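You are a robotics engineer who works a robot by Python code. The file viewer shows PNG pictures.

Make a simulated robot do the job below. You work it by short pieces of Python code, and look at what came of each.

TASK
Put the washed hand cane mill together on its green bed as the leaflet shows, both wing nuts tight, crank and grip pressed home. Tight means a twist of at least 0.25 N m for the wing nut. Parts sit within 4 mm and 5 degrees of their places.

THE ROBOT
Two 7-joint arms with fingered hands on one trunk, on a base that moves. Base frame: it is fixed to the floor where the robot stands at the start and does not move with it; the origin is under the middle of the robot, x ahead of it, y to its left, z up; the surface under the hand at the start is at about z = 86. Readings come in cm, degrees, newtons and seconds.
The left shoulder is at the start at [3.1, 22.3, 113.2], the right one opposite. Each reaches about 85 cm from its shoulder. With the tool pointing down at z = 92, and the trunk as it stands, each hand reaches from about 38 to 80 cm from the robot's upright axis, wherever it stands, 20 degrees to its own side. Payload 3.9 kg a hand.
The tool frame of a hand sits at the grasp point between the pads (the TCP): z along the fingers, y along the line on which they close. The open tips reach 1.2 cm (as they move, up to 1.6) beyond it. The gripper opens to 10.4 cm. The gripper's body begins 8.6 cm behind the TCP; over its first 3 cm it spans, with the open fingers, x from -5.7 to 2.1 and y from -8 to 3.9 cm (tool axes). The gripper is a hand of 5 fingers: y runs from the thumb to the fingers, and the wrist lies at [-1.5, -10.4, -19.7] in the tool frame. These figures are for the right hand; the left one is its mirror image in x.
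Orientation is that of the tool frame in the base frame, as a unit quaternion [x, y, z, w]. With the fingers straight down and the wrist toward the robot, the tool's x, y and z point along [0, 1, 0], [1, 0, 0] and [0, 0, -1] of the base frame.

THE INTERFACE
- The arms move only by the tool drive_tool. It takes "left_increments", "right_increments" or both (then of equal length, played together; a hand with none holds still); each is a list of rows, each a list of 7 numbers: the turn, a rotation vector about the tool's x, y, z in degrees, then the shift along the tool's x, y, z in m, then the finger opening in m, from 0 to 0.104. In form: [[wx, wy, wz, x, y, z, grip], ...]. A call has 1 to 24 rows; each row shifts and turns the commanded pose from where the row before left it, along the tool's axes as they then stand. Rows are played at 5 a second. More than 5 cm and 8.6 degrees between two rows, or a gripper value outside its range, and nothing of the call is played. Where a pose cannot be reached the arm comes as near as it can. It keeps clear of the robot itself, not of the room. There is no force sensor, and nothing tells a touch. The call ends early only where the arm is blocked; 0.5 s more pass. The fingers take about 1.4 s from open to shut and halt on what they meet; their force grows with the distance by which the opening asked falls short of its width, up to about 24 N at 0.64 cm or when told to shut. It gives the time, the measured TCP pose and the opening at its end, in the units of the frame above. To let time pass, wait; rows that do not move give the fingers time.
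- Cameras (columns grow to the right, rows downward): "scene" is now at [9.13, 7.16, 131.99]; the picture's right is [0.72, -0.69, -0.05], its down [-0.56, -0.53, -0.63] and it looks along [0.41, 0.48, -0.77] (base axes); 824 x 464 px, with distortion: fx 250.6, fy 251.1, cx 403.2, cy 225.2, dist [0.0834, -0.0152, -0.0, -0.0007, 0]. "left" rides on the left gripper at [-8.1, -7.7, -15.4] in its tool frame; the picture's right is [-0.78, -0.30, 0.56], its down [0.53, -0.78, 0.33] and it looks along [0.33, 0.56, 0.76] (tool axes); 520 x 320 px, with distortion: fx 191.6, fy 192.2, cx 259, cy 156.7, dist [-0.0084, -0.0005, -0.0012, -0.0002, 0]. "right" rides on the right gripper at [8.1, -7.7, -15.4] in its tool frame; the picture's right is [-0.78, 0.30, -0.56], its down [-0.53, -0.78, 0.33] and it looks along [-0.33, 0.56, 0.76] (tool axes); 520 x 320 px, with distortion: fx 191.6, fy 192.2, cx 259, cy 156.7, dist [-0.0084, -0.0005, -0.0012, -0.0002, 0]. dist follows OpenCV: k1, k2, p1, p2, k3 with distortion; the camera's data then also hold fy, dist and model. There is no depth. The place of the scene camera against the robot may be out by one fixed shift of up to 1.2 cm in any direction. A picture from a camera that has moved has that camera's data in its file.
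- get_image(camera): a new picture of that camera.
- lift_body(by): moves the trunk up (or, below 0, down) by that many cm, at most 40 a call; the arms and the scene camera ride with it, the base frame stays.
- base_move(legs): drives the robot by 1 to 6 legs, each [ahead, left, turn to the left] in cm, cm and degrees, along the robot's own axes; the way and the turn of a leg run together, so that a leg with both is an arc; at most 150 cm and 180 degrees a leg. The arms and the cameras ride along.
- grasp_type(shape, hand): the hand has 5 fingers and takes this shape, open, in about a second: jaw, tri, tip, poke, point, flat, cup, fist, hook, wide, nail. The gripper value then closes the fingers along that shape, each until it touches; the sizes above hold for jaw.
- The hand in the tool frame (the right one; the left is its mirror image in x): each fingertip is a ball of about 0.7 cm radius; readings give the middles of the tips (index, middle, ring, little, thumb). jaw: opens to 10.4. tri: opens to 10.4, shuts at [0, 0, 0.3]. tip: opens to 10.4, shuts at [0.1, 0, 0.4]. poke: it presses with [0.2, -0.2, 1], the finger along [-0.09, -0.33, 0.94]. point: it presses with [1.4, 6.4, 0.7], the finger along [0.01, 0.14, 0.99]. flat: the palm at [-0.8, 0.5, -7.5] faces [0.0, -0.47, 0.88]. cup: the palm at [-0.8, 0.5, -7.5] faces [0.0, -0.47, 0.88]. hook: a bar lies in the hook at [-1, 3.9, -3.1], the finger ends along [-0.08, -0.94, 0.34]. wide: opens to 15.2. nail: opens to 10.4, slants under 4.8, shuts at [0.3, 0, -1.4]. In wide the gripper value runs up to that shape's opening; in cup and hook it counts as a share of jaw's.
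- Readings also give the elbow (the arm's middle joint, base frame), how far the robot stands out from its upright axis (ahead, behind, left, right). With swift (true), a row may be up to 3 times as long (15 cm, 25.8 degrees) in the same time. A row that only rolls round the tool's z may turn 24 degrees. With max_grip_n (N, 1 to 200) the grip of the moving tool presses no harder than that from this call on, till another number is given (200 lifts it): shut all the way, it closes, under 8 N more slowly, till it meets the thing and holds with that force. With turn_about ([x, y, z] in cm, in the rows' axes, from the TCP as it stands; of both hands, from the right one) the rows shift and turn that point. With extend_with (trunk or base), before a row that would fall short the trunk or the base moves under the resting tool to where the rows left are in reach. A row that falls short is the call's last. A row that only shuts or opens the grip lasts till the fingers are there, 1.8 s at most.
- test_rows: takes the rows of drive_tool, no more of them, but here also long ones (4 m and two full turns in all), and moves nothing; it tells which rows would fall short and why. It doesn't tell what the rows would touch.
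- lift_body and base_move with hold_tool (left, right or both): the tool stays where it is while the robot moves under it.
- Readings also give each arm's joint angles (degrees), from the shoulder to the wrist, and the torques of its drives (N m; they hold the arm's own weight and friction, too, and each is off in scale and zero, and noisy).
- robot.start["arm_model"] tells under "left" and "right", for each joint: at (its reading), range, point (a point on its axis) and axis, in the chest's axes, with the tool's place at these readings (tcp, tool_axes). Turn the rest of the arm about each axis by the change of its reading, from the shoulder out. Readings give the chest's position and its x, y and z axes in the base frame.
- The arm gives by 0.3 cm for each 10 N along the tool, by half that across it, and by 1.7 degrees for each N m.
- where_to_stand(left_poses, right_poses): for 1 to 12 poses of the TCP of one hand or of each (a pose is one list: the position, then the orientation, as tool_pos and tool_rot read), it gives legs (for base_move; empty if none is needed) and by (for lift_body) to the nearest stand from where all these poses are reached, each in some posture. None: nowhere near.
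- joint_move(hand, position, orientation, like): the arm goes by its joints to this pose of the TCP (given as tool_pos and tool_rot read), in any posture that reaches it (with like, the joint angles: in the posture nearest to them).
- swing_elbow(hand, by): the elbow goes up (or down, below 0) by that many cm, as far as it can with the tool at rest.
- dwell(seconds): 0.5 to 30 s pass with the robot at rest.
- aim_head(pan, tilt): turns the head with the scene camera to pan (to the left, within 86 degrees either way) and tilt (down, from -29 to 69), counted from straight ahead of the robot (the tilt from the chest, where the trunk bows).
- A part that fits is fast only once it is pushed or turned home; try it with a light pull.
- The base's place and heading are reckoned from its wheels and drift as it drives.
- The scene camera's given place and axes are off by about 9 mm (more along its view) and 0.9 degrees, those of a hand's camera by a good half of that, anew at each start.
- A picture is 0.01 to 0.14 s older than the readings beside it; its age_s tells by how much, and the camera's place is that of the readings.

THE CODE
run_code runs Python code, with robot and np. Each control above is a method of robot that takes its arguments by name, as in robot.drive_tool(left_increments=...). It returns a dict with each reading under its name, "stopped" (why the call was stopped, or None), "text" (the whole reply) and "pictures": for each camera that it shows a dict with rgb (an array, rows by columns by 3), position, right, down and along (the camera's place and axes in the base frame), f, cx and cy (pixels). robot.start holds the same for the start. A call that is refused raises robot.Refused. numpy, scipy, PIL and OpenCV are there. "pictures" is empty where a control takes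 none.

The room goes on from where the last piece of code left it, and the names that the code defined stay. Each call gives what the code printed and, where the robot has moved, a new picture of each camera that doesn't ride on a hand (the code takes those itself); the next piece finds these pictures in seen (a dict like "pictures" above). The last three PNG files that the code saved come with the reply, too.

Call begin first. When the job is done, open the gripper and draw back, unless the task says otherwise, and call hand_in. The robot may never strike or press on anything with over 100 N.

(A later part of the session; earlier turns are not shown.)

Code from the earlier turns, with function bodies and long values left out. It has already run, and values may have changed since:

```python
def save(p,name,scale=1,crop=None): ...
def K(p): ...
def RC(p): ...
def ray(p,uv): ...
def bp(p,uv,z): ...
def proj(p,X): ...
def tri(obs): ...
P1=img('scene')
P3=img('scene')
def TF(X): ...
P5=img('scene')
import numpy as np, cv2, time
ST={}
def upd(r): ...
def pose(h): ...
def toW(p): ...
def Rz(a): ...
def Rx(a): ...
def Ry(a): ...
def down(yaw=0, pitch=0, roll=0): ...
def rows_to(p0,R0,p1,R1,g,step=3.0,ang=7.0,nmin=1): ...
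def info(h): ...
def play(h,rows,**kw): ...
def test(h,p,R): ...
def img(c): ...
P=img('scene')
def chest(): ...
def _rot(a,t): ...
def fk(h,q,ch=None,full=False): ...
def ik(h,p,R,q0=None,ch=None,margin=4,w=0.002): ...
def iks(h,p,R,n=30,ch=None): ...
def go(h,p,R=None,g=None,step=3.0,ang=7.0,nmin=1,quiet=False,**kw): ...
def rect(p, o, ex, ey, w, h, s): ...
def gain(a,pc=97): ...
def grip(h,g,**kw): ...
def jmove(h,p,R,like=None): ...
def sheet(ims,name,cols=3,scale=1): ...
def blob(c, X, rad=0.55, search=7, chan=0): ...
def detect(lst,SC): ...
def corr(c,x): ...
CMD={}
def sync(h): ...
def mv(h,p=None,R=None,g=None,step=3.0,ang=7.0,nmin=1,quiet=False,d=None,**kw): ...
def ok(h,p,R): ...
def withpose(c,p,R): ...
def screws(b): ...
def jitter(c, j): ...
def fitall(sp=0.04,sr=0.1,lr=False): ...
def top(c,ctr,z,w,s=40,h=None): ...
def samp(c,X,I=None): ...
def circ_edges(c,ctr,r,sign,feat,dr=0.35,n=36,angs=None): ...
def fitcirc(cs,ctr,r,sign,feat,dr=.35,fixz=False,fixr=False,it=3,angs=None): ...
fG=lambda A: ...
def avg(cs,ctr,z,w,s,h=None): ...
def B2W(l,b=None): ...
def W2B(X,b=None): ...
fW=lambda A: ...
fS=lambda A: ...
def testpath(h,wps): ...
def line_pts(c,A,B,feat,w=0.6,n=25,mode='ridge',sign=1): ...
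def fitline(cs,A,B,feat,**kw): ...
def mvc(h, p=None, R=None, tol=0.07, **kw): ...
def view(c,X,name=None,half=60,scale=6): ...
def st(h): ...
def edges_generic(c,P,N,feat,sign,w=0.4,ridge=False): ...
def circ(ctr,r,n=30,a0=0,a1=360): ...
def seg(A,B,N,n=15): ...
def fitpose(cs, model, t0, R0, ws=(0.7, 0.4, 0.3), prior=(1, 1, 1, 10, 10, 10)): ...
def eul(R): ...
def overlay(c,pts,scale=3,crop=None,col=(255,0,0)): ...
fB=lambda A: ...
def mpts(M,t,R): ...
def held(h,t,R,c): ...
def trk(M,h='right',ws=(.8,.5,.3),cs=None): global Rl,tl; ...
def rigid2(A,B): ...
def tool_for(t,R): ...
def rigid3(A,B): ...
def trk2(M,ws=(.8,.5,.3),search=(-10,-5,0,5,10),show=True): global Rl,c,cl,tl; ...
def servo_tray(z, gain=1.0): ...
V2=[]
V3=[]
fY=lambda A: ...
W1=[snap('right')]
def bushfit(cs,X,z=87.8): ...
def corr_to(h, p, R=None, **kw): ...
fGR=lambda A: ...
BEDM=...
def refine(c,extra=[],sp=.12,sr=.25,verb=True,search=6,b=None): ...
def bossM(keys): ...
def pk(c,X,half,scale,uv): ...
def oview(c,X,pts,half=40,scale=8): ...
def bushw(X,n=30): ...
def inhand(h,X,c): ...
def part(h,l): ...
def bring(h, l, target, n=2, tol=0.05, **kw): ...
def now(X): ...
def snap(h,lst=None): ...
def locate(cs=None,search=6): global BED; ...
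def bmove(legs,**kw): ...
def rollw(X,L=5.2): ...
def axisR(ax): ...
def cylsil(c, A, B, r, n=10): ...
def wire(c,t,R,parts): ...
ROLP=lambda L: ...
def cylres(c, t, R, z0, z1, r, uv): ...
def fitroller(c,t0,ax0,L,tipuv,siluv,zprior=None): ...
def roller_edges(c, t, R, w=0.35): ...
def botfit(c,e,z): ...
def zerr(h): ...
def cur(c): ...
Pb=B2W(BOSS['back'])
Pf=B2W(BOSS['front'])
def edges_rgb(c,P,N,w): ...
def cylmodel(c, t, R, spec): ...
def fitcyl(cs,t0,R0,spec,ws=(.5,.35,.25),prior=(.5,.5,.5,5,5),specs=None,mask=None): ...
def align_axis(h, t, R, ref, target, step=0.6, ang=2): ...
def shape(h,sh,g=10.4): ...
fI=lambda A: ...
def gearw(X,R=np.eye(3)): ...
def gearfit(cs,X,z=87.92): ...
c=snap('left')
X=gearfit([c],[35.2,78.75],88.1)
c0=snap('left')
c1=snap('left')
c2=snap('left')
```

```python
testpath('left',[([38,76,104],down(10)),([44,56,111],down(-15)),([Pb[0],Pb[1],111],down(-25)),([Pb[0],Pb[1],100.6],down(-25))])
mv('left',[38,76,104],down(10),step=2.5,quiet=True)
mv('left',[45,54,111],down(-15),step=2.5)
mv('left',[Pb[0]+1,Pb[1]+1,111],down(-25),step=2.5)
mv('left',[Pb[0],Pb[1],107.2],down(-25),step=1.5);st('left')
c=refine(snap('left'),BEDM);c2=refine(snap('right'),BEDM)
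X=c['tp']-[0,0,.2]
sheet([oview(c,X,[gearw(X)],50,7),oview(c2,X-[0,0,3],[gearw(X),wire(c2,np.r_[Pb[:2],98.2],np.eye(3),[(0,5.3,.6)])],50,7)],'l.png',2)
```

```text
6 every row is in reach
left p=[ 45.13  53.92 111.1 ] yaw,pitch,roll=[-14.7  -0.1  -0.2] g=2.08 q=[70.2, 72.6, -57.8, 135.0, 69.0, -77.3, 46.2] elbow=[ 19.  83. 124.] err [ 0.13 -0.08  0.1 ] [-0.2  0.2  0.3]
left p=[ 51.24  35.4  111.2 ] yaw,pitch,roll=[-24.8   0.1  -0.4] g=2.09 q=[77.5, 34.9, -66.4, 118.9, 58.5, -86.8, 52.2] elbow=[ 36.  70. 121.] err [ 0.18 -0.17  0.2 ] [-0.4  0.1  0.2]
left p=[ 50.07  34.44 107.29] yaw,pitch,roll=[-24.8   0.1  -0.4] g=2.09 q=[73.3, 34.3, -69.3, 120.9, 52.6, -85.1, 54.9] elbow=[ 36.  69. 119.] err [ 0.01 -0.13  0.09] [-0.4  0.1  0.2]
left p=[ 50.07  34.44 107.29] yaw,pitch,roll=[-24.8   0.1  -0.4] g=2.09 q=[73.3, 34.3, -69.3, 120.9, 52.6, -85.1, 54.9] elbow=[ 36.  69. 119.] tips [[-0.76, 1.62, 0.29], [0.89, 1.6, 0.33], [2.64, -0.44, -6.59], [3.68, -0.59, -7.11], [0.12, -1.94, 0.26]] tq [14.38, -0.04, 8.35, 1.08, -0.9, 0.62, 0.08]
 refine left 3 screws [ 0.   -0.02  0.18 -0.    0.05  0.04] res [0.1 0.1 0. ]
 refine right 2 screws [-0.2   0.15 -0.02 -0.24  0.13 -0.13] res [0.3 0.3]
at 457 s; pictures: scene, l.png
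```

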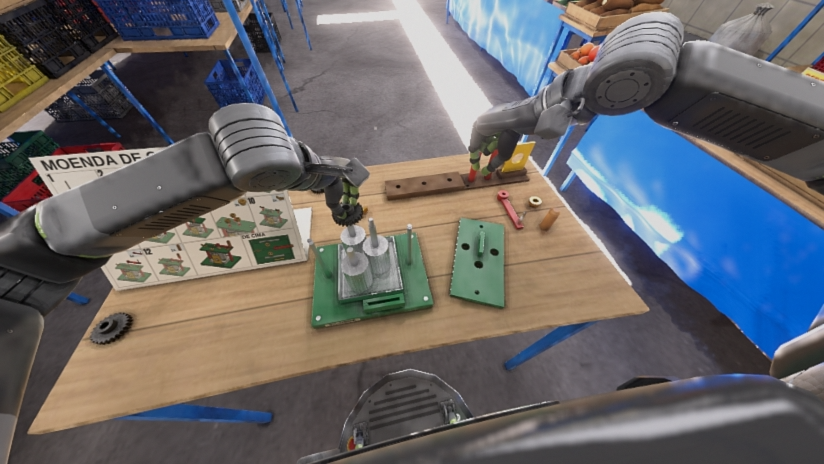

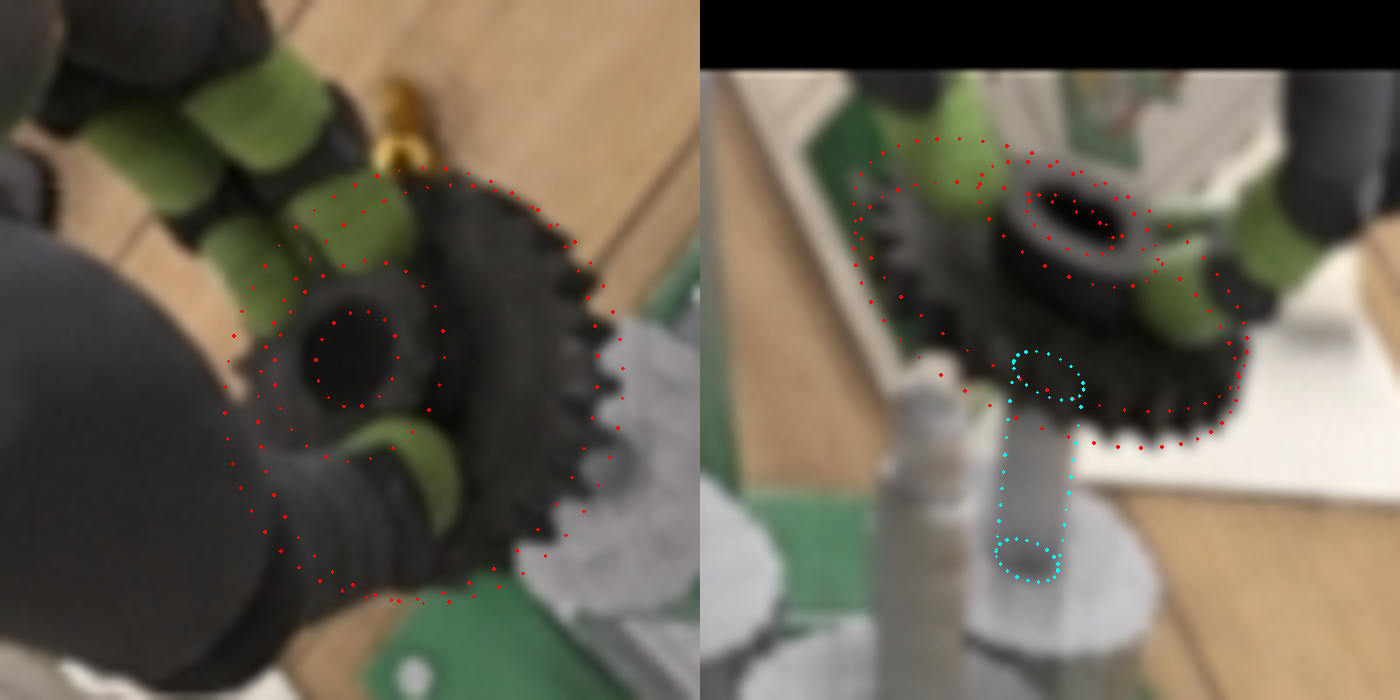

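```python
GSPEC=[('top',0,1.41),('top',0,.72),('far',-1.2,3.03),('near',-2.1,3.08)]
def gearw(X,R=np.eye(3)): return np.concatenate([circ([0,0,z],r,n)[0] for z,r,n in[(0,1.41,24),(0,.7,14),(-1.2,3.15,48),(-2.1,3.15,48)]])@R.T+X
def bright(c,g=.6):
    q=dict(c);q['rgb']=(255*(c['rgb']/255.)**g).astype('uint8');return q
t,R,e=fitcyl([bright(c),bright(c2)],X+[.05,.15,0],np.eye(3),GSPEC,ws=(.35,.25,.2),prior=(.3,.3,.3,3,3));print(t,R[:,2],e,'bottom',t-R[:,2]*2.1)
ts,Rs,e=fitcyl([c2],np.r_[Pb[:2],98.2],np.eye(3),[('top',0,2.79),('sil',.5,3.5,.6)],ws=(.3,.2),prior=(.1,.1,.05,.5,.5));print(ts,Rs[:,2],e,'tip',ts+Rs[:,2]*5.3,Pb)
sheet([oview(bright(c),X,[gearw(t,R)],50,7),oview(bright(c2),X-[0,0,3],[gearw(t,R),wire(c2,ts,Rs,[(0,5.3,.6)])],50,7)],'l.png',2)
```

```text
[ 50.2   34.5  107.22] [0.02 0.06 1.  ] ([91, 90], np.float64(0.59)) bottom [ 50.16  34.37 105.12]
[50.02 34.73 98.2 ] [ 0. -0.  1.] ([48], np.float64(0.39)) tip [ 50.04  34.72 103.5 ] [50.06 34.57 89.15]
at 457 s; pictures: l.png
```

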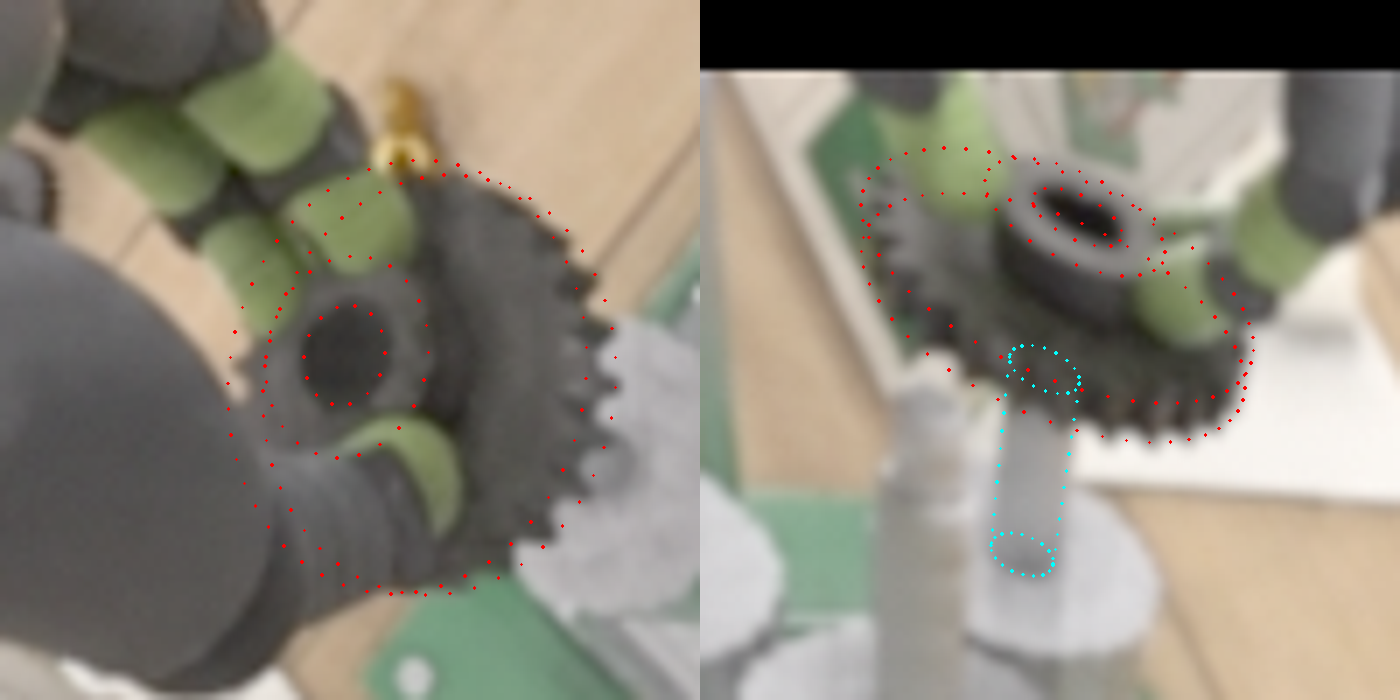

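```python
tl,Rl=held('left',t,R,c)
Rh=axisR(R[:,2]*[.6,.6,1])
align_axis('left',t,Rh,t-R[:,2]*2.1,np.array([50.07,34.58,104.0]));z0=zerr('left');tq0=ST['left_joint torques']
mv('left',d=[0,0,-1.0],step=.25);st('left');print(z0,zerr('left'),tq0)
c=refine(snap('left'),BEDM);c2=refine(snap('right'),BEDM)
t,R,e=fitcyl([bright(c),bright(c2)],*cur(c),GSPEC,ws=(.35,.25,.2),prior=(.3,.3,.3,3,3));print(t,R[:,2],e,'bottom',t-R[:,2]*2.1)
sheet([oview(bright(c),t,[gearw(t,R)],50,7),oview(bright(c2),t-[0,0,3],[gearw(t,R),wire(c2,np.r_[Pb[:2],98.2],np.eye(3),[(0,5.3,.6)])],50,7)],'l.png',2)
```

```text
left p=[ 50.03  34.46 106.15] yaw,pitch,roll=[-25.   -0.2   2.2] g=2.09 q=[73.0, 33.5, -71.2, 121.2, 50.1, -86.3, 55.0] elbow=[ 36.  69. 118.] err [ 0.08 -0.25  0.07] [-0.2 -0.2  0. ]
left p=[ 50.01  34.57 105.38] yaw,pitch,roll=[-24.8  -0.2   2.3] g=2.09 q=[72.1, 33.8, -72.6, 120.9, 48.7, -84.9, 55.3] elbow=[ 35.  69. 118.] err [ 0.06 -0.13  0.3 ] [-0.1 -0.1  0.2]
left p=[ 50.01  34.57 105.38] yaw,pitch,roll=[-24.8  -0.2   2.3] g=2.09 q=[72.1, 33.8, -72.6, 120.9, 48.7, -84.9, 55.3] elbow=[ 35.  69. 118.] tips [[-0.76, 1.62, 0.29], [0.89, 1.6, 0.33], [2.64, -0.44, -6.59], [3.68, -0.59, -7.11], [0.12, -1.94, 0.26]] tq [13.97, 0.32, 7.9, 0.96, -0.99, 0.6, -0.04]
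0.06837458276092434 0.2983745827609141 [14.53, -0.04, 8.2, 0.79, -0.9, 0.52, -0.01]
 refine left 3 screws [-0.13 -0.05  0.08  0.02  0.06 -0.13] res [0.1 0.1 0.1]
 refine right 2 screws [-0.19  0.15 -0.01 -0.32  0.19 -0.12] res [0.1 0.2]
[ 50.12  34.71 105.02] [-0.02  0.    1.  ] ([90, 90], np.float64(0.59)) bottom [ 50.16  34.7  102.92]
at 459 s; pictures: scene, l.png
```

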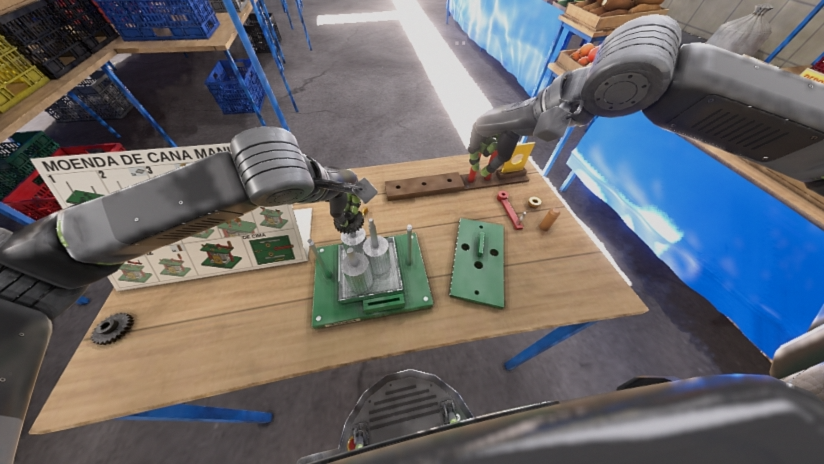

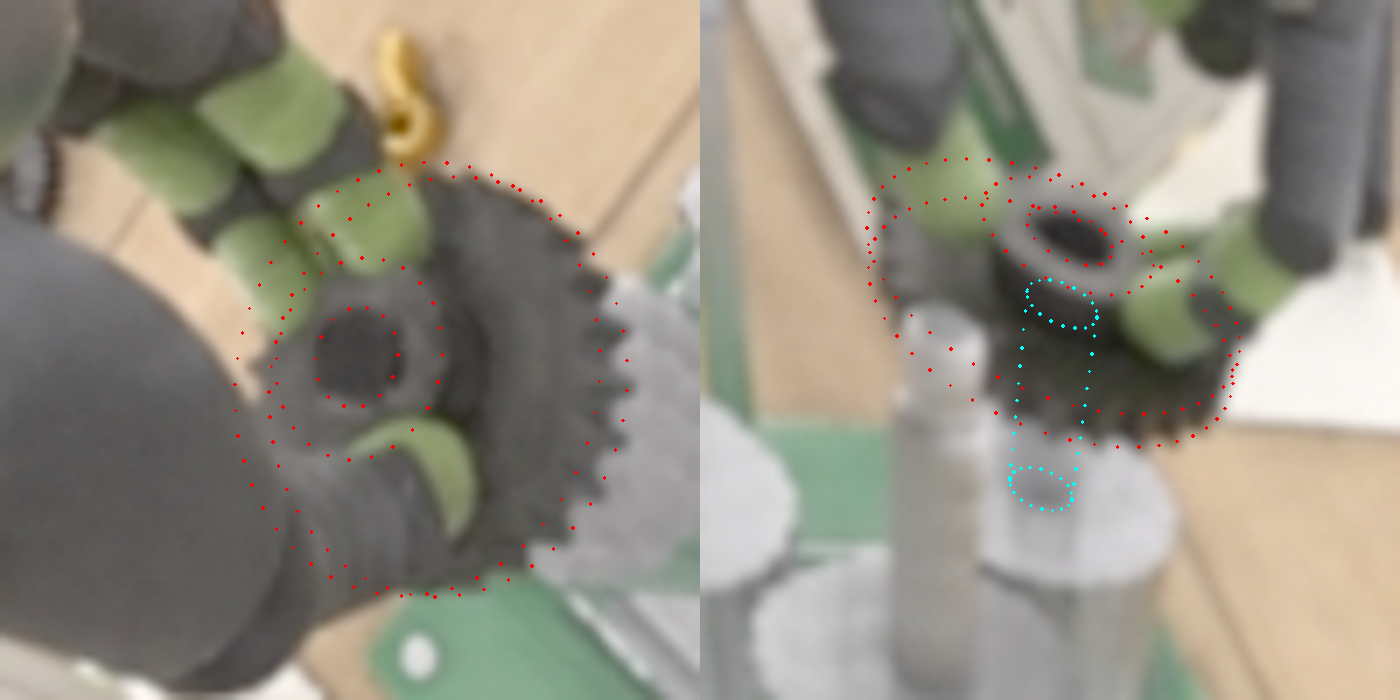

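```python
SG={'left':None,'right':None}
def tq(h): return np.array(ST[h+'_joint torques'])
def Jv(h):
    pp,RR,pts,axs=fk(h,ST[h+'_joint angles'],None,True);return np.cross(axs,pp-pts)/100
def fz(h,ref):
    # upward force on the hand (N) against the reference torques
    j=Jv(h)[:,2];w=np.array([1,1,1,1,2,2,2.]);return float(-((tq(h)-ref)*w*w)@j/((j*w)@(j*w)))
def descend(h,total,step=.5,lim=4,ref=None,rs=.25):
    ref=tq(h) if ref is None else ref;z0=zerr(h);done=0
    while done<total-1e-6:
        s_=min(step,total-done);mv(h,d=[0,0,-s_],step=rs,quiet=True);done+=s_
        F=fz(h,ref);print(f'  z={pose(h)[0][2]:.2f} lag={zerr(h)-z0:.2f} F={F:.1f} g={ST[h+"_grip_width"]}')
        if F>lim:break
    return F
ref=np.array(tq0)
descend('left',5.0,.7,ref=ref)
c=refine(snap('left'),BEDM);c2=refine(snap('right'),BEDM)
t,R,e=fitcyl([bright(c),bright(c2)],*cur(c),GSPEC,ws=(.35,.25,.2),prior=(.3,.3,.3,3,3));print(t,R[:,2],e,'bottom',t-R[:,2]*2.1)
sheet([oview(bright(c),t,[gearw(t,R)],50,7),oview(bright(c2),t,[gearw(t,R)],50,7)],'l.png',2)
```

```text
z=104.43 lag=-0.25 F=0.7 g=2.07
  z=103.87 lag=-0.11 F=0.8 g=2.07
  z=103.14 lag=-0.14 F=0.6 g=2.07
  z=102.47 lag=-0.11 F=0.7 g=2.07
  z=101.87 lag=-0.01 F=0.4 g=2.1
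  z=101.07 lag=-0.11 F=0.6 g=2.09
  z=100.68 lag=0.20 F=7.5 g=2.12
 refine left 2 screws [-0.07  0.01  0.19  0.07  0.22 -0.2 ] res [0.4 0.2]
 refine right 2 screws [-0.14  0.13 -0.06 -0.19  0.15 -0.04] res [0.2 0.4]
[ 50.11  34.6  100.73] [0.02 0.03 1.  ] ([85, 83], np.float64(0.64)) bottom [50.07 34.54 98.63]
at 465 s; pictures: scene, l.png
```

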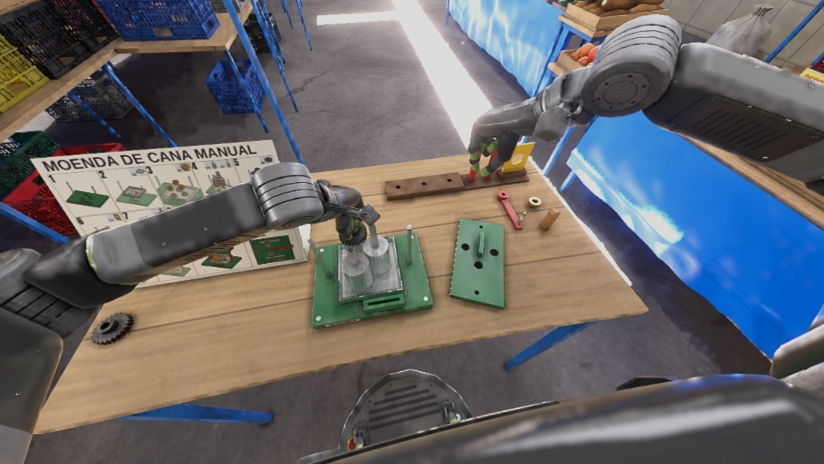

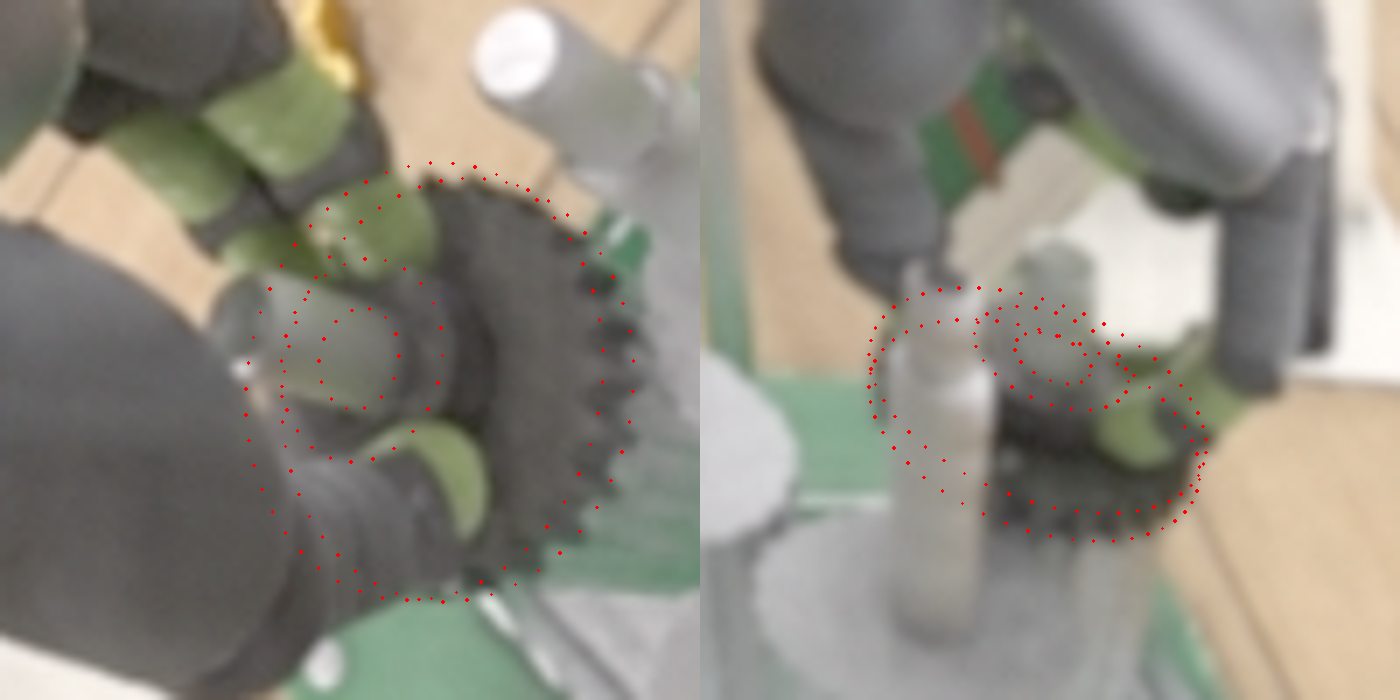

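```python
mv('left',d=[0,0,.35],quiet=True)
grip('left',3.6)
mv('left',d=[0,0,10],step=1.5,quiet=True)
c=refine(snap('left'),BEDM);c2=refine(snap('right'),BEDM)
t,R,e=fitcyl([bright(c),bright(c2)],np.r_[Pb[:2],100.3],np.eye(3),[GSPEC[0]]+GSPEC[2:],ws=(.35,.25,.2),prior=(.3,.3,.3,3,3));print('gear',t,R[:,2],e)
A=[oview(bright(c),t,[gearw(t,R)],40,6),oview(bright(c2),t,[gearw(t,R)],40,6)]
mv('left',[44,56,111],down(-10),quiet=True)
mv('left',[43,80,102],down(20),quiet=True)
X=np.array([44.8,87.1,88.1])
mv('left',[X[0],X[1],92],down(20));c=snap('left');X=gearfit([c],X,88.1)
bring('left',np.zeros(3),np.r_[X[:2],89.3],step=1.0)
c=snap('left');X=gearfit([c],X,88.1);ref=tq('left')
mv('left',d=np.r_[(X-pose('left')[0])[:2]*.6,0],quiet=True)
descend('left',1.4,.2,lim=2,ref=ref);st('left')
c=snap('left');sheet(A+[oview(bright(c),X,[gearw(X)],40,6)],'l.png',3)
```

```text
refine left 3 screws [-0.06 -0.    0.22  0.01  0.1  -0.11] res [0.1 0.1 0.1]
 refine right 2 screws [-0.17  0.15 -0.01 -0.27  0.12  0.  ] res [0.2 0.4]
gear [ 50.03  34.6  100.54] [0.01 0.01 1.  ] ([71, 69], np.float64(0.41))
left p=[44.78 87.02 92.08] yaw,pitch,roll=[20.   0.2 -0.1] g=3.67 q=[49.1, 94.4, -78.8, 98.3, 58.2, -29.2, 46.9] elbow=[  8.  85. 127.] err [-0.02 -0.08  0.08] [-0.  -0.2 -0. ]
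(array([44.65, 87.17, 88.1 ,  1.41]), np.float64(0.021067932608317852))
at [44.59 87.12 89.25] off [-0.06 -0.05 -0.05]
(array([44.56, 86.97, 88.1 ,  1.37]), np.float64(0.027147944096128862))
  z=89.07 lag=0.01 F=1.3 g=3.67
  z=88.80 lag=-0.06 F=-0.9 g=3.67
  z=88.67 lag=0.01 F=0.5 g=3.67
  z=88.50 lag=0.04 F=1.1 g=3.67
  z=88.39 lag=0.13 F=3.4 g=3.67
left p=[44.49 87.01 88.39] yaw,pitch,roll=[20.1 -0.   0. ] g=3.67 q=[46.4, 91.1, -81.4, 95.2, 50.6, -25.0, 54.2] elbow=[  9.  85. 126.] tips [[-0.92, 2.52, 0.39], [0.95, 2.53, 0.38], [2.59, -0.72, -5.55], [3.66, -0.76, -6.22], [0.0, -2.6, 0.25]] tq [4.75, 9.81, 5.46, -0.76, -0.25, 0.35, 0.0]
at 481 s; pictures: scene, l.png
```

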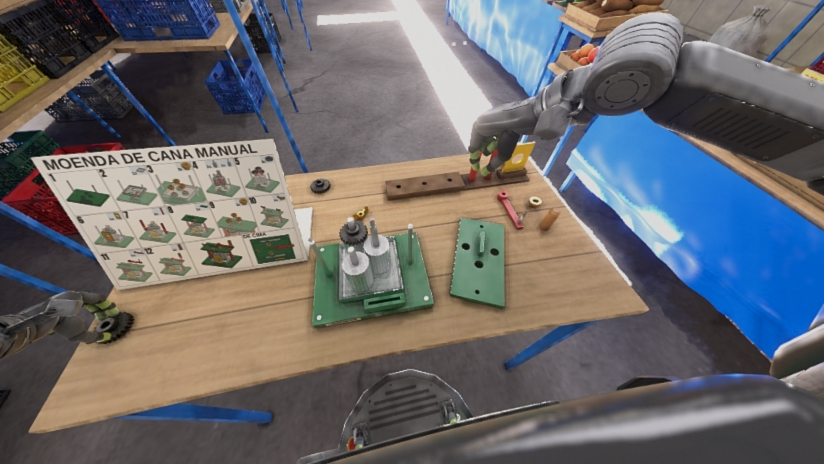

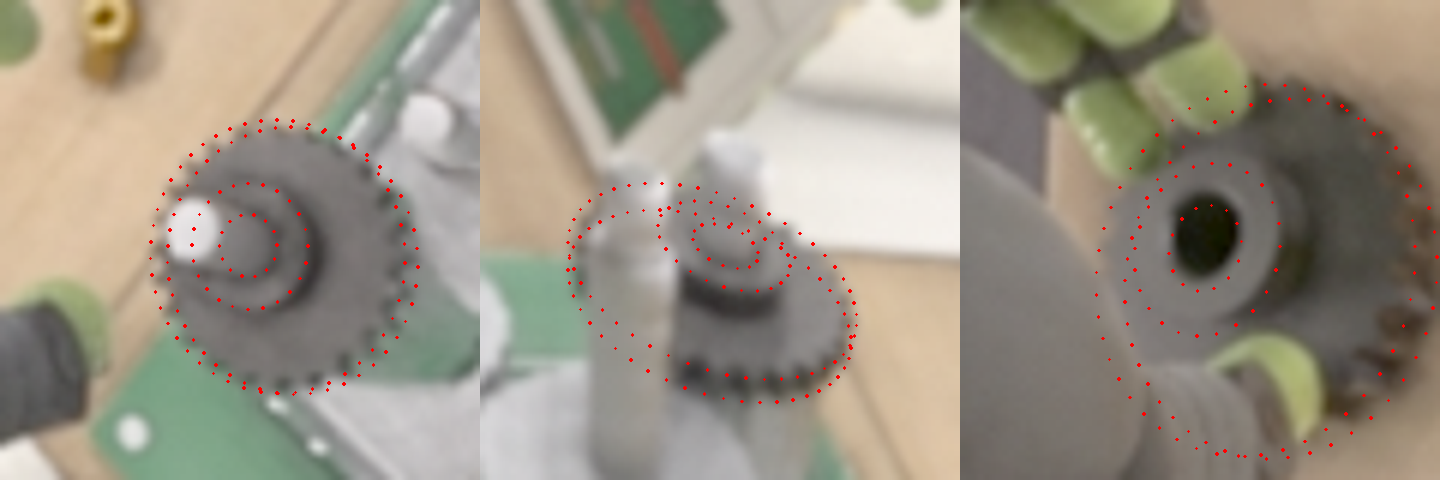

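```python
mv('left',d=[.14,.05,.2],quiet=True)
grip('left',0,max_grip_n=14);upd(robot.dwell(seconds=1.5));st('left')
mv('left',d=[0,0,2],step=.5,quiet=True);st('left');c0=snap('left')
assert 1.9<ST['left_grip_width']<2.5
mv('left',[40,76,104],down(10),step=2.5,quiet=True)
mv('left',[42,54,111],down(-15),step=2.5,quiet=True)
mv('left',[Pf[0],Pf[1]+2,111],down(-25),step=2.5,quiet=True)
mv('left',[Pf[0],Pf[1],107.0],down(-25),step=1.5);st('left')
c=refine(snap('left'),BEDM);c2=refine(snap('right'),BEDM)
t,R,e=fitcyl([bright(c),bright(c2)],c['tp']-[0,0,.15],np.eye(3),GSPEC,ws=(.35,.25,.2),prior=(.3,.3,.3,3,3));print(t,R[:,2],e,'bottom',t-R[:,2]*2.1,Pf)
sheet([oview(bright(c),t,[gearw(t,R)],50,7),oview(bright(c2),t-[0,0,3],[gearw(t,R),wire(c2,np.r_[Pf[:2],98.2],np.eye(3),[(0,5.3,.6)])],50,7)],'l.png',2)
```

```text
left p=[44.69 87.   88.53] yaw,pitch,roll=[20.1 -0.   0. ] g=1.99 q=[46.4, 90.9, -81.2, 94.9, 51.2, -25.2, 53.6] elbow=[ 10.  84. 125.] tips [[-0.94, 1.66, 0.35], [0.87, 1.66, 0.45], [2.53, -0.74, -6.47], [3.55, -0.55, -6.93], [0.01, -1.95, 0.29]] tq [6.35, 10.4, 6.72, -0.18, -0.25, 0.53, 0.06]
left p=[44.94 87.13 90.4 ] yaw,pitch,roll=[20.1 -0.   0. ] g=1.94 q=[47.4, 92.8, -79.4, 96.7, 55.3, -27.3, 49.6] elbow=[  9.  85. 126.] tips [[-0.94, 1.66, 0.35], [0.96, 1.66, 0.34], [2.4, -0.39, -6.62], [3.65, -0.61, -7.04], [0.12, -1.85, 0.37]] tq [6.89, 11.44, 8.18, -0.77, -0.29, 0.61, 0.06]
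left p=[ 42.66  34.53 107.31] yaw,pitch,roll=[-25.    0.1  -0.4] g=1.96 q=[70.2, 35.0, -68.5, 135.4, 50.4, -93.5, 64.5] elbow=[ 35.  69. 118.] err [ 0.   -0.19  0.31] [-0.4  0.1  0. ]
left p=[ 42.66  34.53 107.31] yaw,pitch,roll=[-25.    0.1  -0.4] g=1.96 q=[70.2, 35.0, -68.5, 135.4, 50.4, -93.5, 64.5] elbow=[ 35.  69. 118.] tips [[-0.86, 1.52, 0.38], [0.88, 1.62, 0.39], [2.4, -0.39, -6.62], [3.65, -0.61, -7.04], [-0.03, -1.92, 0.34]] tq [12.4, -0.59, 7.06, 0.86, -0.88, 0.39, 0.09]
 refine left 3 screws [-0.13  0.    0.01  0.06  0.15  0.  ] res [0.1 0.1 0.1]
 refine right 2 screws [-0.13  0.16 -0.04 -0.25  0.18  0.01] res [0.2 0.4]
[ 42.77  34.58 107.11] [-0.    0.02  1.  ] ([89, 72], np.float64(0.77)) bottom [ 42.78  34.53 105.01] [42.66 34.72 89.15]
at 494 s; pictures: scene, l.png
```

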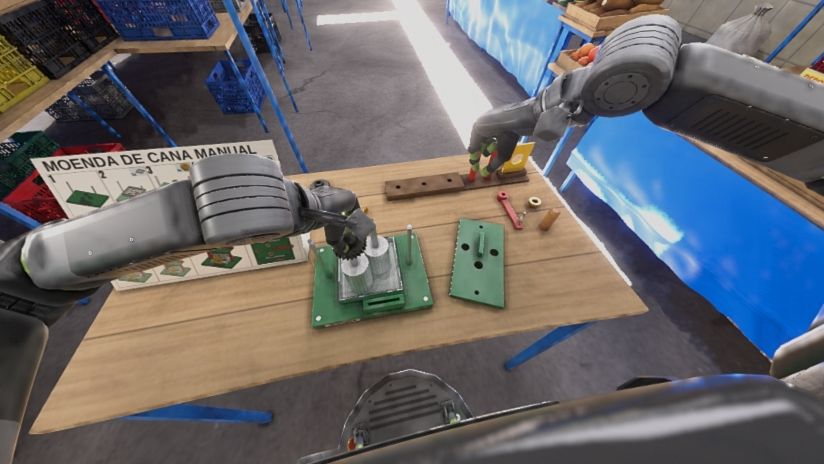

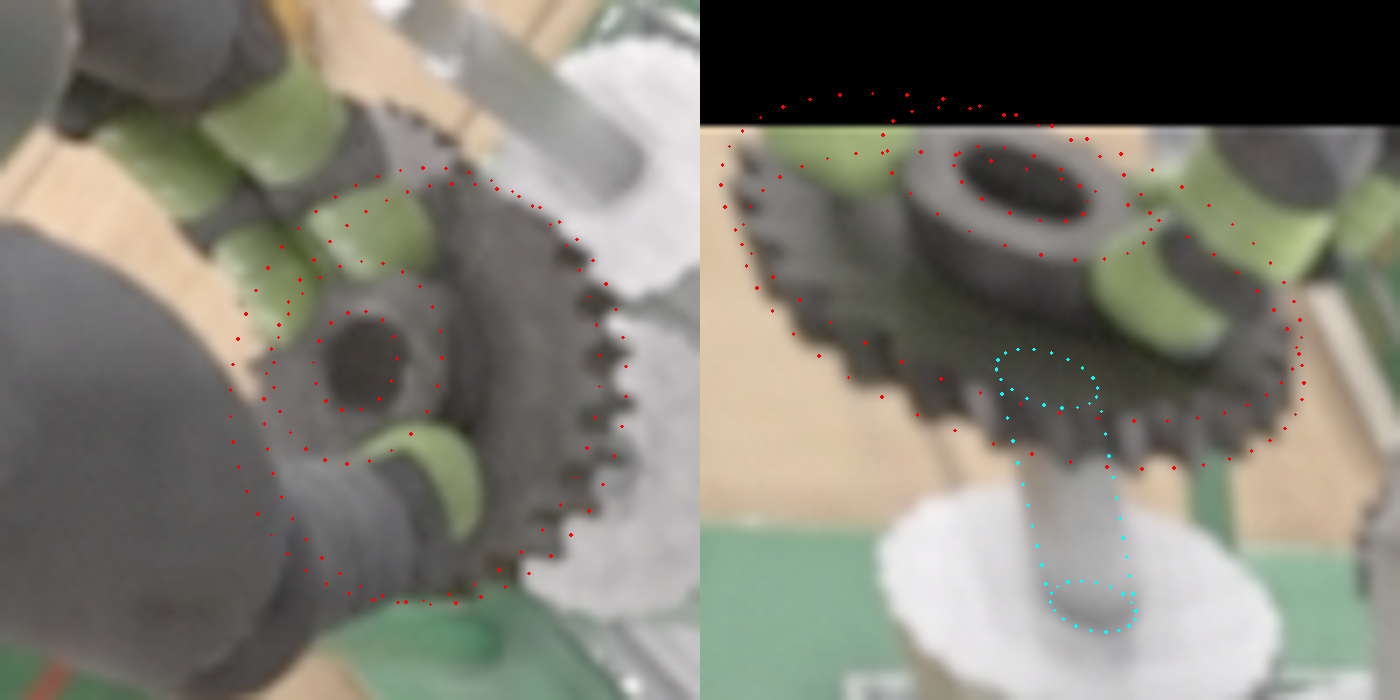

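```python
tl,Rl=held('left',t,R,c)
p0,R0=CMD['left'];bot=t-R[:,2]*2.1
mv('left',Rz(13)@(p0-bot)+np.r_[Pf[:2]+[0,.03],104.0],Rz(13)@R0,step=.6,ang=4)
c=refine(snap('left'),BEDM);c2=refine(snap('right'),BEDM)
t,R,e=fitcyl([bright(c),bright(c2)],*cur(c),GSPEC,ws=(.35,.25,.2),prior=(.3,.3,.3,3,3));bot=t-R[:,2]*2.1;print(t,R[:,2],e,'bottom',bot,Pf)
mv('left',d=np.r_[(Pf-bot)[:2]*.7,0],quiet=True)
ref=tq('left');F=descend('left',6.2,.5,ref=ref,lim=3.5)
c=refine(snap('left'),BEDM);c2=refine(snap('right'),BEDM);t,R=cur(c)
sheet([oview(bright(c),t,[gearw(t,R)],50,7),oview(bright(c2),t,[gearw(t,R)],50,7)],'l.png',2)
```

```text
left p=[ 42.51  34.84 106.32] yaw,pitch,roll=[-12.    0.2  -0. ] g=1.96 q=[70.7, 31.0, -71.5, 136.0, 45.7, -103.2, 78.5] elbow=[ 36.  67. 117.] err [ 0.02 -0.07  0.33] [-0.  -0.2  0. ]
 refine left 3 screws [ 0.   -0.03  0.08  0.05 -0.01  0.12] res [0.2 0.2 0.1]
 refine right 2 screws [-0.13  0.12 -0.04 -0.18  0.16  0.01] res [0.2 0.4]
[ 42.54  34.77 106.14] [-0.04  0.02  1.  ] ([90, 92], np.float64(0.63)) bottom [ 42.61  34.73 104.04] [42.66 34.72 89.15]
  z=105.69 lag=-0.15 F=1.6 g=1.96
  z=105.25 lag=-0.09 F=1.1 g=1.97
  z=104.74 lag=-0.10 F=0.8 g=1.97
  z=104.15 lag=-0.19 F=1.3 g=1.96
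  z=103.81 lag=-0.03 F=1.4 g=1.96
  z=103.12 lag=-0.22 F=1.6 g=1.96
  z=102.71 lag=-0.13 F=1.5 g=1.96
  z=102.17 lag=-0.17 F=1.6 g=1.95
  z=101.71 lag=-0.13 F=0.7 g=1.95
  z=101.20 lag=-0.14 F=2.0 g=1.96
  z=100.74 lag=-0.10 F=3.0 g=1.96
  z=100.66 lag=0.32 F=10.3 g=1.96
 refine left 3 screws [-0.05 -0.06 -0.01  0.13 -0.02  0.01] res [0.1 0.2 0.1]
 refine right 2 screws [-0.09  0.05  0.01 -0.2   0.01 -0.21] res [0.6 0.5]
at 505 s; pictures: scene, l.png
```

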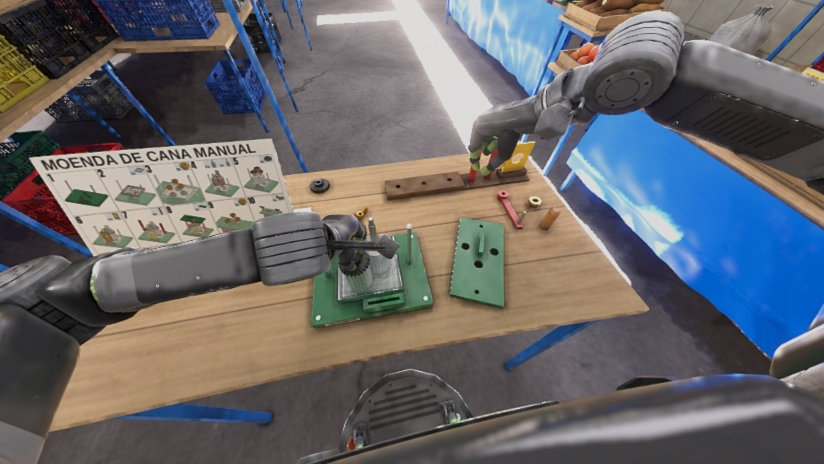

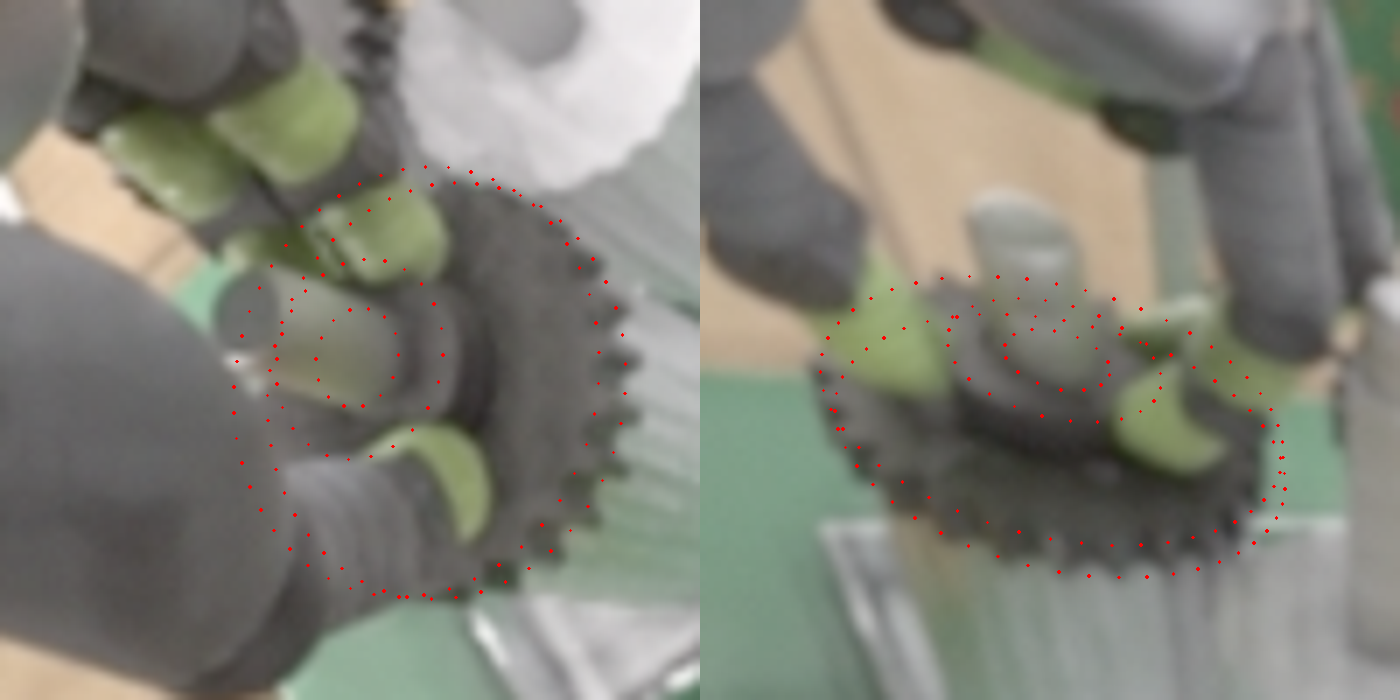

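```python
mv('left',d=[0,0,.45],quiet=True)
grip('left',3.4)
mv('left',d=[0,0,11],step=1.5,quiet=True)
c=refine(snap('left'),BEDM);c2=refine(snap('right'),BEDM)
t,R,e=fitcyl([bright(c),bright(c2)],np.r_[Pf[:2],100.4],np.eye(3),[GSPEC[0]]+GSPEC[2:],ws=(.35,.25,.2),prior=(.3,.3,.3,3,3));print('gear',t,R[:,2],e)
mv('left',[46,58,120],down(0,10),g=.5)
mv('left',[48,56,135],down(-10,25))
upd(robot.aim_head(pan=55,tilt=40));S1=img('scene');save(S1,'a.png',1.8)
```

```text
refine left 4 screws [-0.03 -0.03 -0.    0.07  0.08 -0.08] res [0.  0.1 0.1 0.1]
 refine right 2 screws [-0.12  0.15 -0.02 -0.18  0.13 -0.17] res [0.3 0.3]
gear [ 42.57  34.73 100.66] [-0.01 -0.01  1.  ] ([69, 70], np.float64(0.59))
left p=[ 46.01  58.09 120.19] yaw,pitch,roll=[ 0.  10.  -0.1] g=0.65 q=[83.4, 77.2, -55.7, 136.3, 69.6, -84.7, 56.4] elbow=[ 17.  83. 127.] err [0.01 0.09 0.19] [-0.1  0.   0. ]
left p=[ 47.94  55.97 135.26] yaw,pitch,roll=[-9.7 24.8 -0.2] g=0.65 q=[96.7, 69.0, -46.0, 125.9, 76.8, -86.0, 44.5] elbow=[ 21.  82. 130.] err [-0.06 -0.03  0.26] [-0.2  0.2  0.2]
at 515 s; pictures: scene, a.png
```

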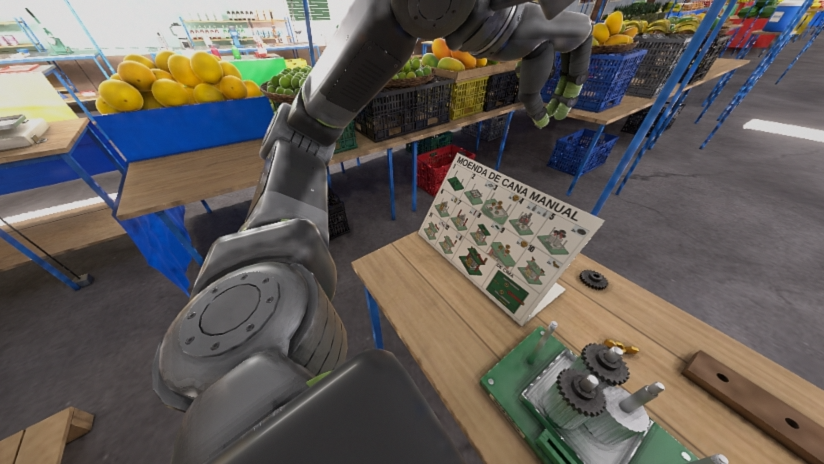

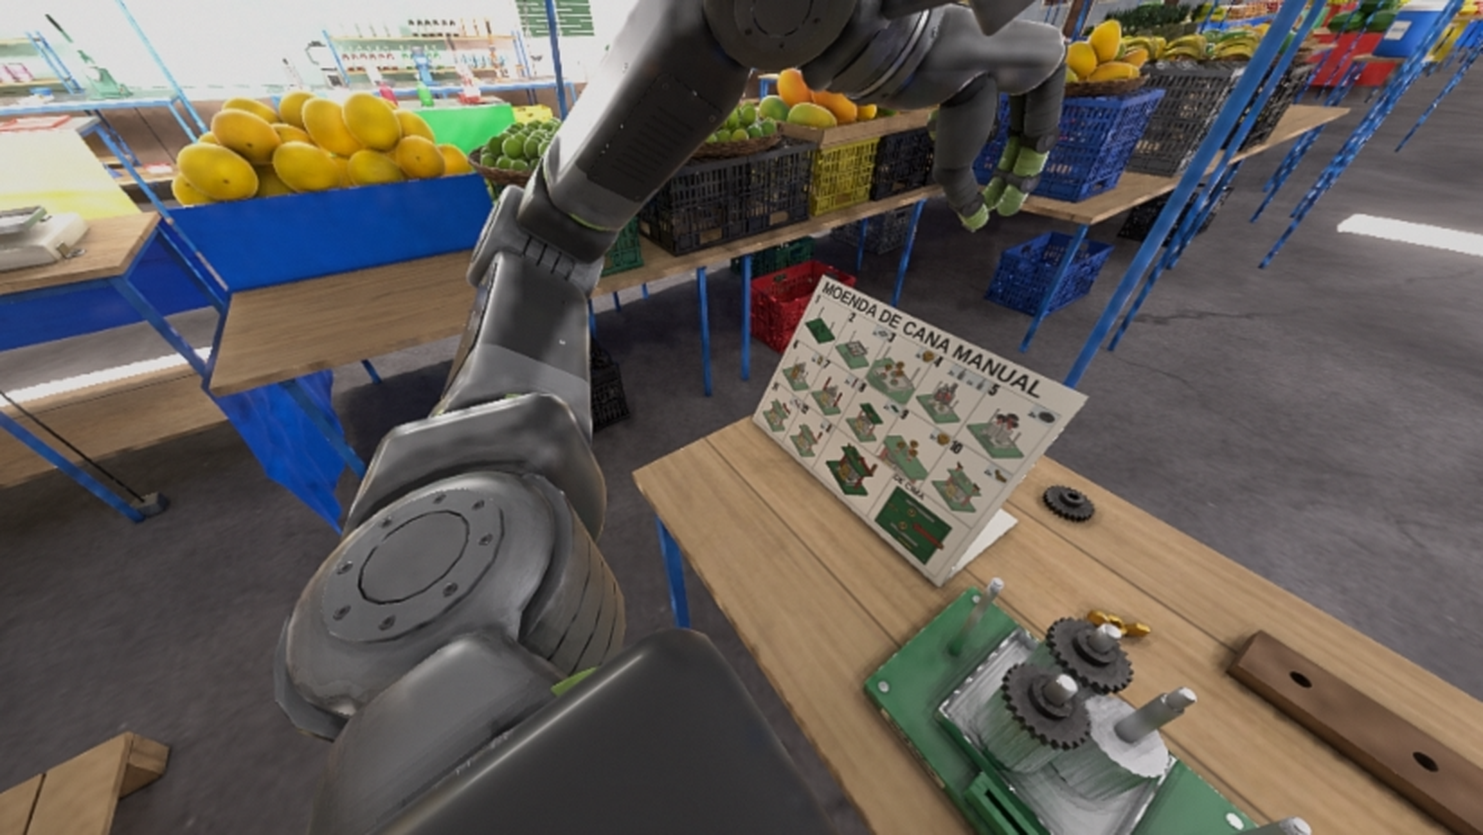

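```python
for n,uv,z in [('leg1',(708,395),0),('leg2',(746,380),0),('crate corner',(628,418),0),('red crate',(775,352),0),('leg3',(895,305),0),('leg4',(1023,350),0),('leg5',(1112,348),0),('pole low',(1070,385),0),('tableleg',(684,628),0),('corner z80',(212,395),80),('edge z80',(640,280),80),('edge2 z80',(930,195),80),('corner2 z80',(1088,222),80),('pallet',(168,745),14)]:
    print(n,bp(S1,np.array(uv)/1.8,z).round(0))
print('corner',tri([(S1,(212/1.8,395/1.8)),(toW(P1),(126,181)),(toW(P5),(267/1.5,106/1.5))]))
print('pole base',bp(V3[2],(795/2.5,(1060-800)/2.5),0),bp(V3[1],(778/2.5,328/2.5),0),bp(W1[1],(0,0),0)*0,bp(V2[1],((1088-780)/1.5,163/1.5),0))
for uv in [(203,276),(88,377),(160,243),(0,315)]: print('black crate',bp(P,uv,0).round(0),bp(P,uv,28).round(0))
Pw=toW(P3)
print('right stall',bp(Pw,(370/1.5,265/1.5),10),bp(Pw,(725/1.5,350/1.5),10),bp(Pw,(330/1.5,150/1.5),85),bp(Pw,(720/1.5,240/1.5),85),bp(Pw,(378/1.5,295/1.5),0),bp(Pw,(303/1.5,275/1.5),0))
```

```text
leg1 [109. 194.   0.]
leg2 [133. 193.   0.]
crate corner [ 67. 201.   0.]
red crate [164. 206.   0.]
leg3 [266. 203.   0.]
leg4 [280. 126.   0.]
leg5 [320.  99.   0.]
pole low [267.  95.   0.]
tableleg [ 39. 100.   0.]
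corner z80 [-33. 172.  80.]
edge z80 [ 72. 175.  80.]
edge2 z80 [229. 177.  80.]
corner2 z80 [244. 115.  80.]
pallet [-72. 142.  14.]
corner (array([-42.18, 195.41,  68.23]), [array([-2.6 ,  0.12]), array([-2.71,  0.21]), array([4.21, 0.3 ])])
pole base [153.29  68.34   0.  ] [152.98  67.36   0.  ] [0. 0. 0.] [153.51  68.79  -0.  ]
black crate [ 73. 208.   0.] [ 60. 172.  28.]
black crate [ 12. 201.   0.] [ 12. 167.  28.]
black crate [ 87. 268.   0.] [ 71. 220.  28.]
black crate [ 17. 288.   0.] [ 16. 236.  28.]
right stall [ 157.58 -120.37   10.  ] [ -15.73 -130.84   10.  ] [105.5  -87.61  85.  ] [  2.53 -90.1   85.  ] [ 150.66 -111.85    0.  ] [ 191.61 -110.33    0.  ]
at 515 s; pictures: none, as the robot has not moved
```

```python
upd(robot.aim_head(pan=0,tilt=52))
mv('right',[52,14,118],down(35,0),g=3.6,quiet=True)
bmove([[8,14,0]])
G3=np.array([81.6,45,88.1])
testpath('right',[([72,34,112],down(45)),([78,42,102],down(55)),([81.6,45,88.4],down(55))])
mv('right',[72,34,112],down(45));G=[snap('right')]
mv('right',[79,42,100],down(55));snap('right',G)
sheet(G,'r.png',2,1.5)
```

```text
base [15.61 43.26] 0.2 None [49.7, 30.8, 60.1, 54.8]
3 right hand would fall short: row 3 (row 3: the arm is stretched; short by 2.4 cm and 0.0 degrees; the last pose is in reach with the trunk moved by -5.0 cm; with extend_with the robot looks for a place from which the rows are in reach)
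right p=[ 72.01  34.06 111.85] yaw,pitch,roll=[45.  -0.1 -0.2] g=3.52 q=[82.9, 33.8, -70.0, 84.9, 79.3, -68.4, 4.5] elbow=[ 45.   5. 124.] err [ 0.01  0.06 -0.15] [-0.2 -0.1 -0. ]
right p=[ 78.95  42.01 100.12] yaw,pitch,roll=[55.2 -0.1  0.1] g=3.52 q=[75.2, 11.4, -70.9, 48.9, 82.7, -57.7, -24.0] elbow=[ 48.  17. 120.] err [-0.05  0.01  0.12] [-0.   0.2  0.2]
at 524 s; pictures: scene, r.png
```

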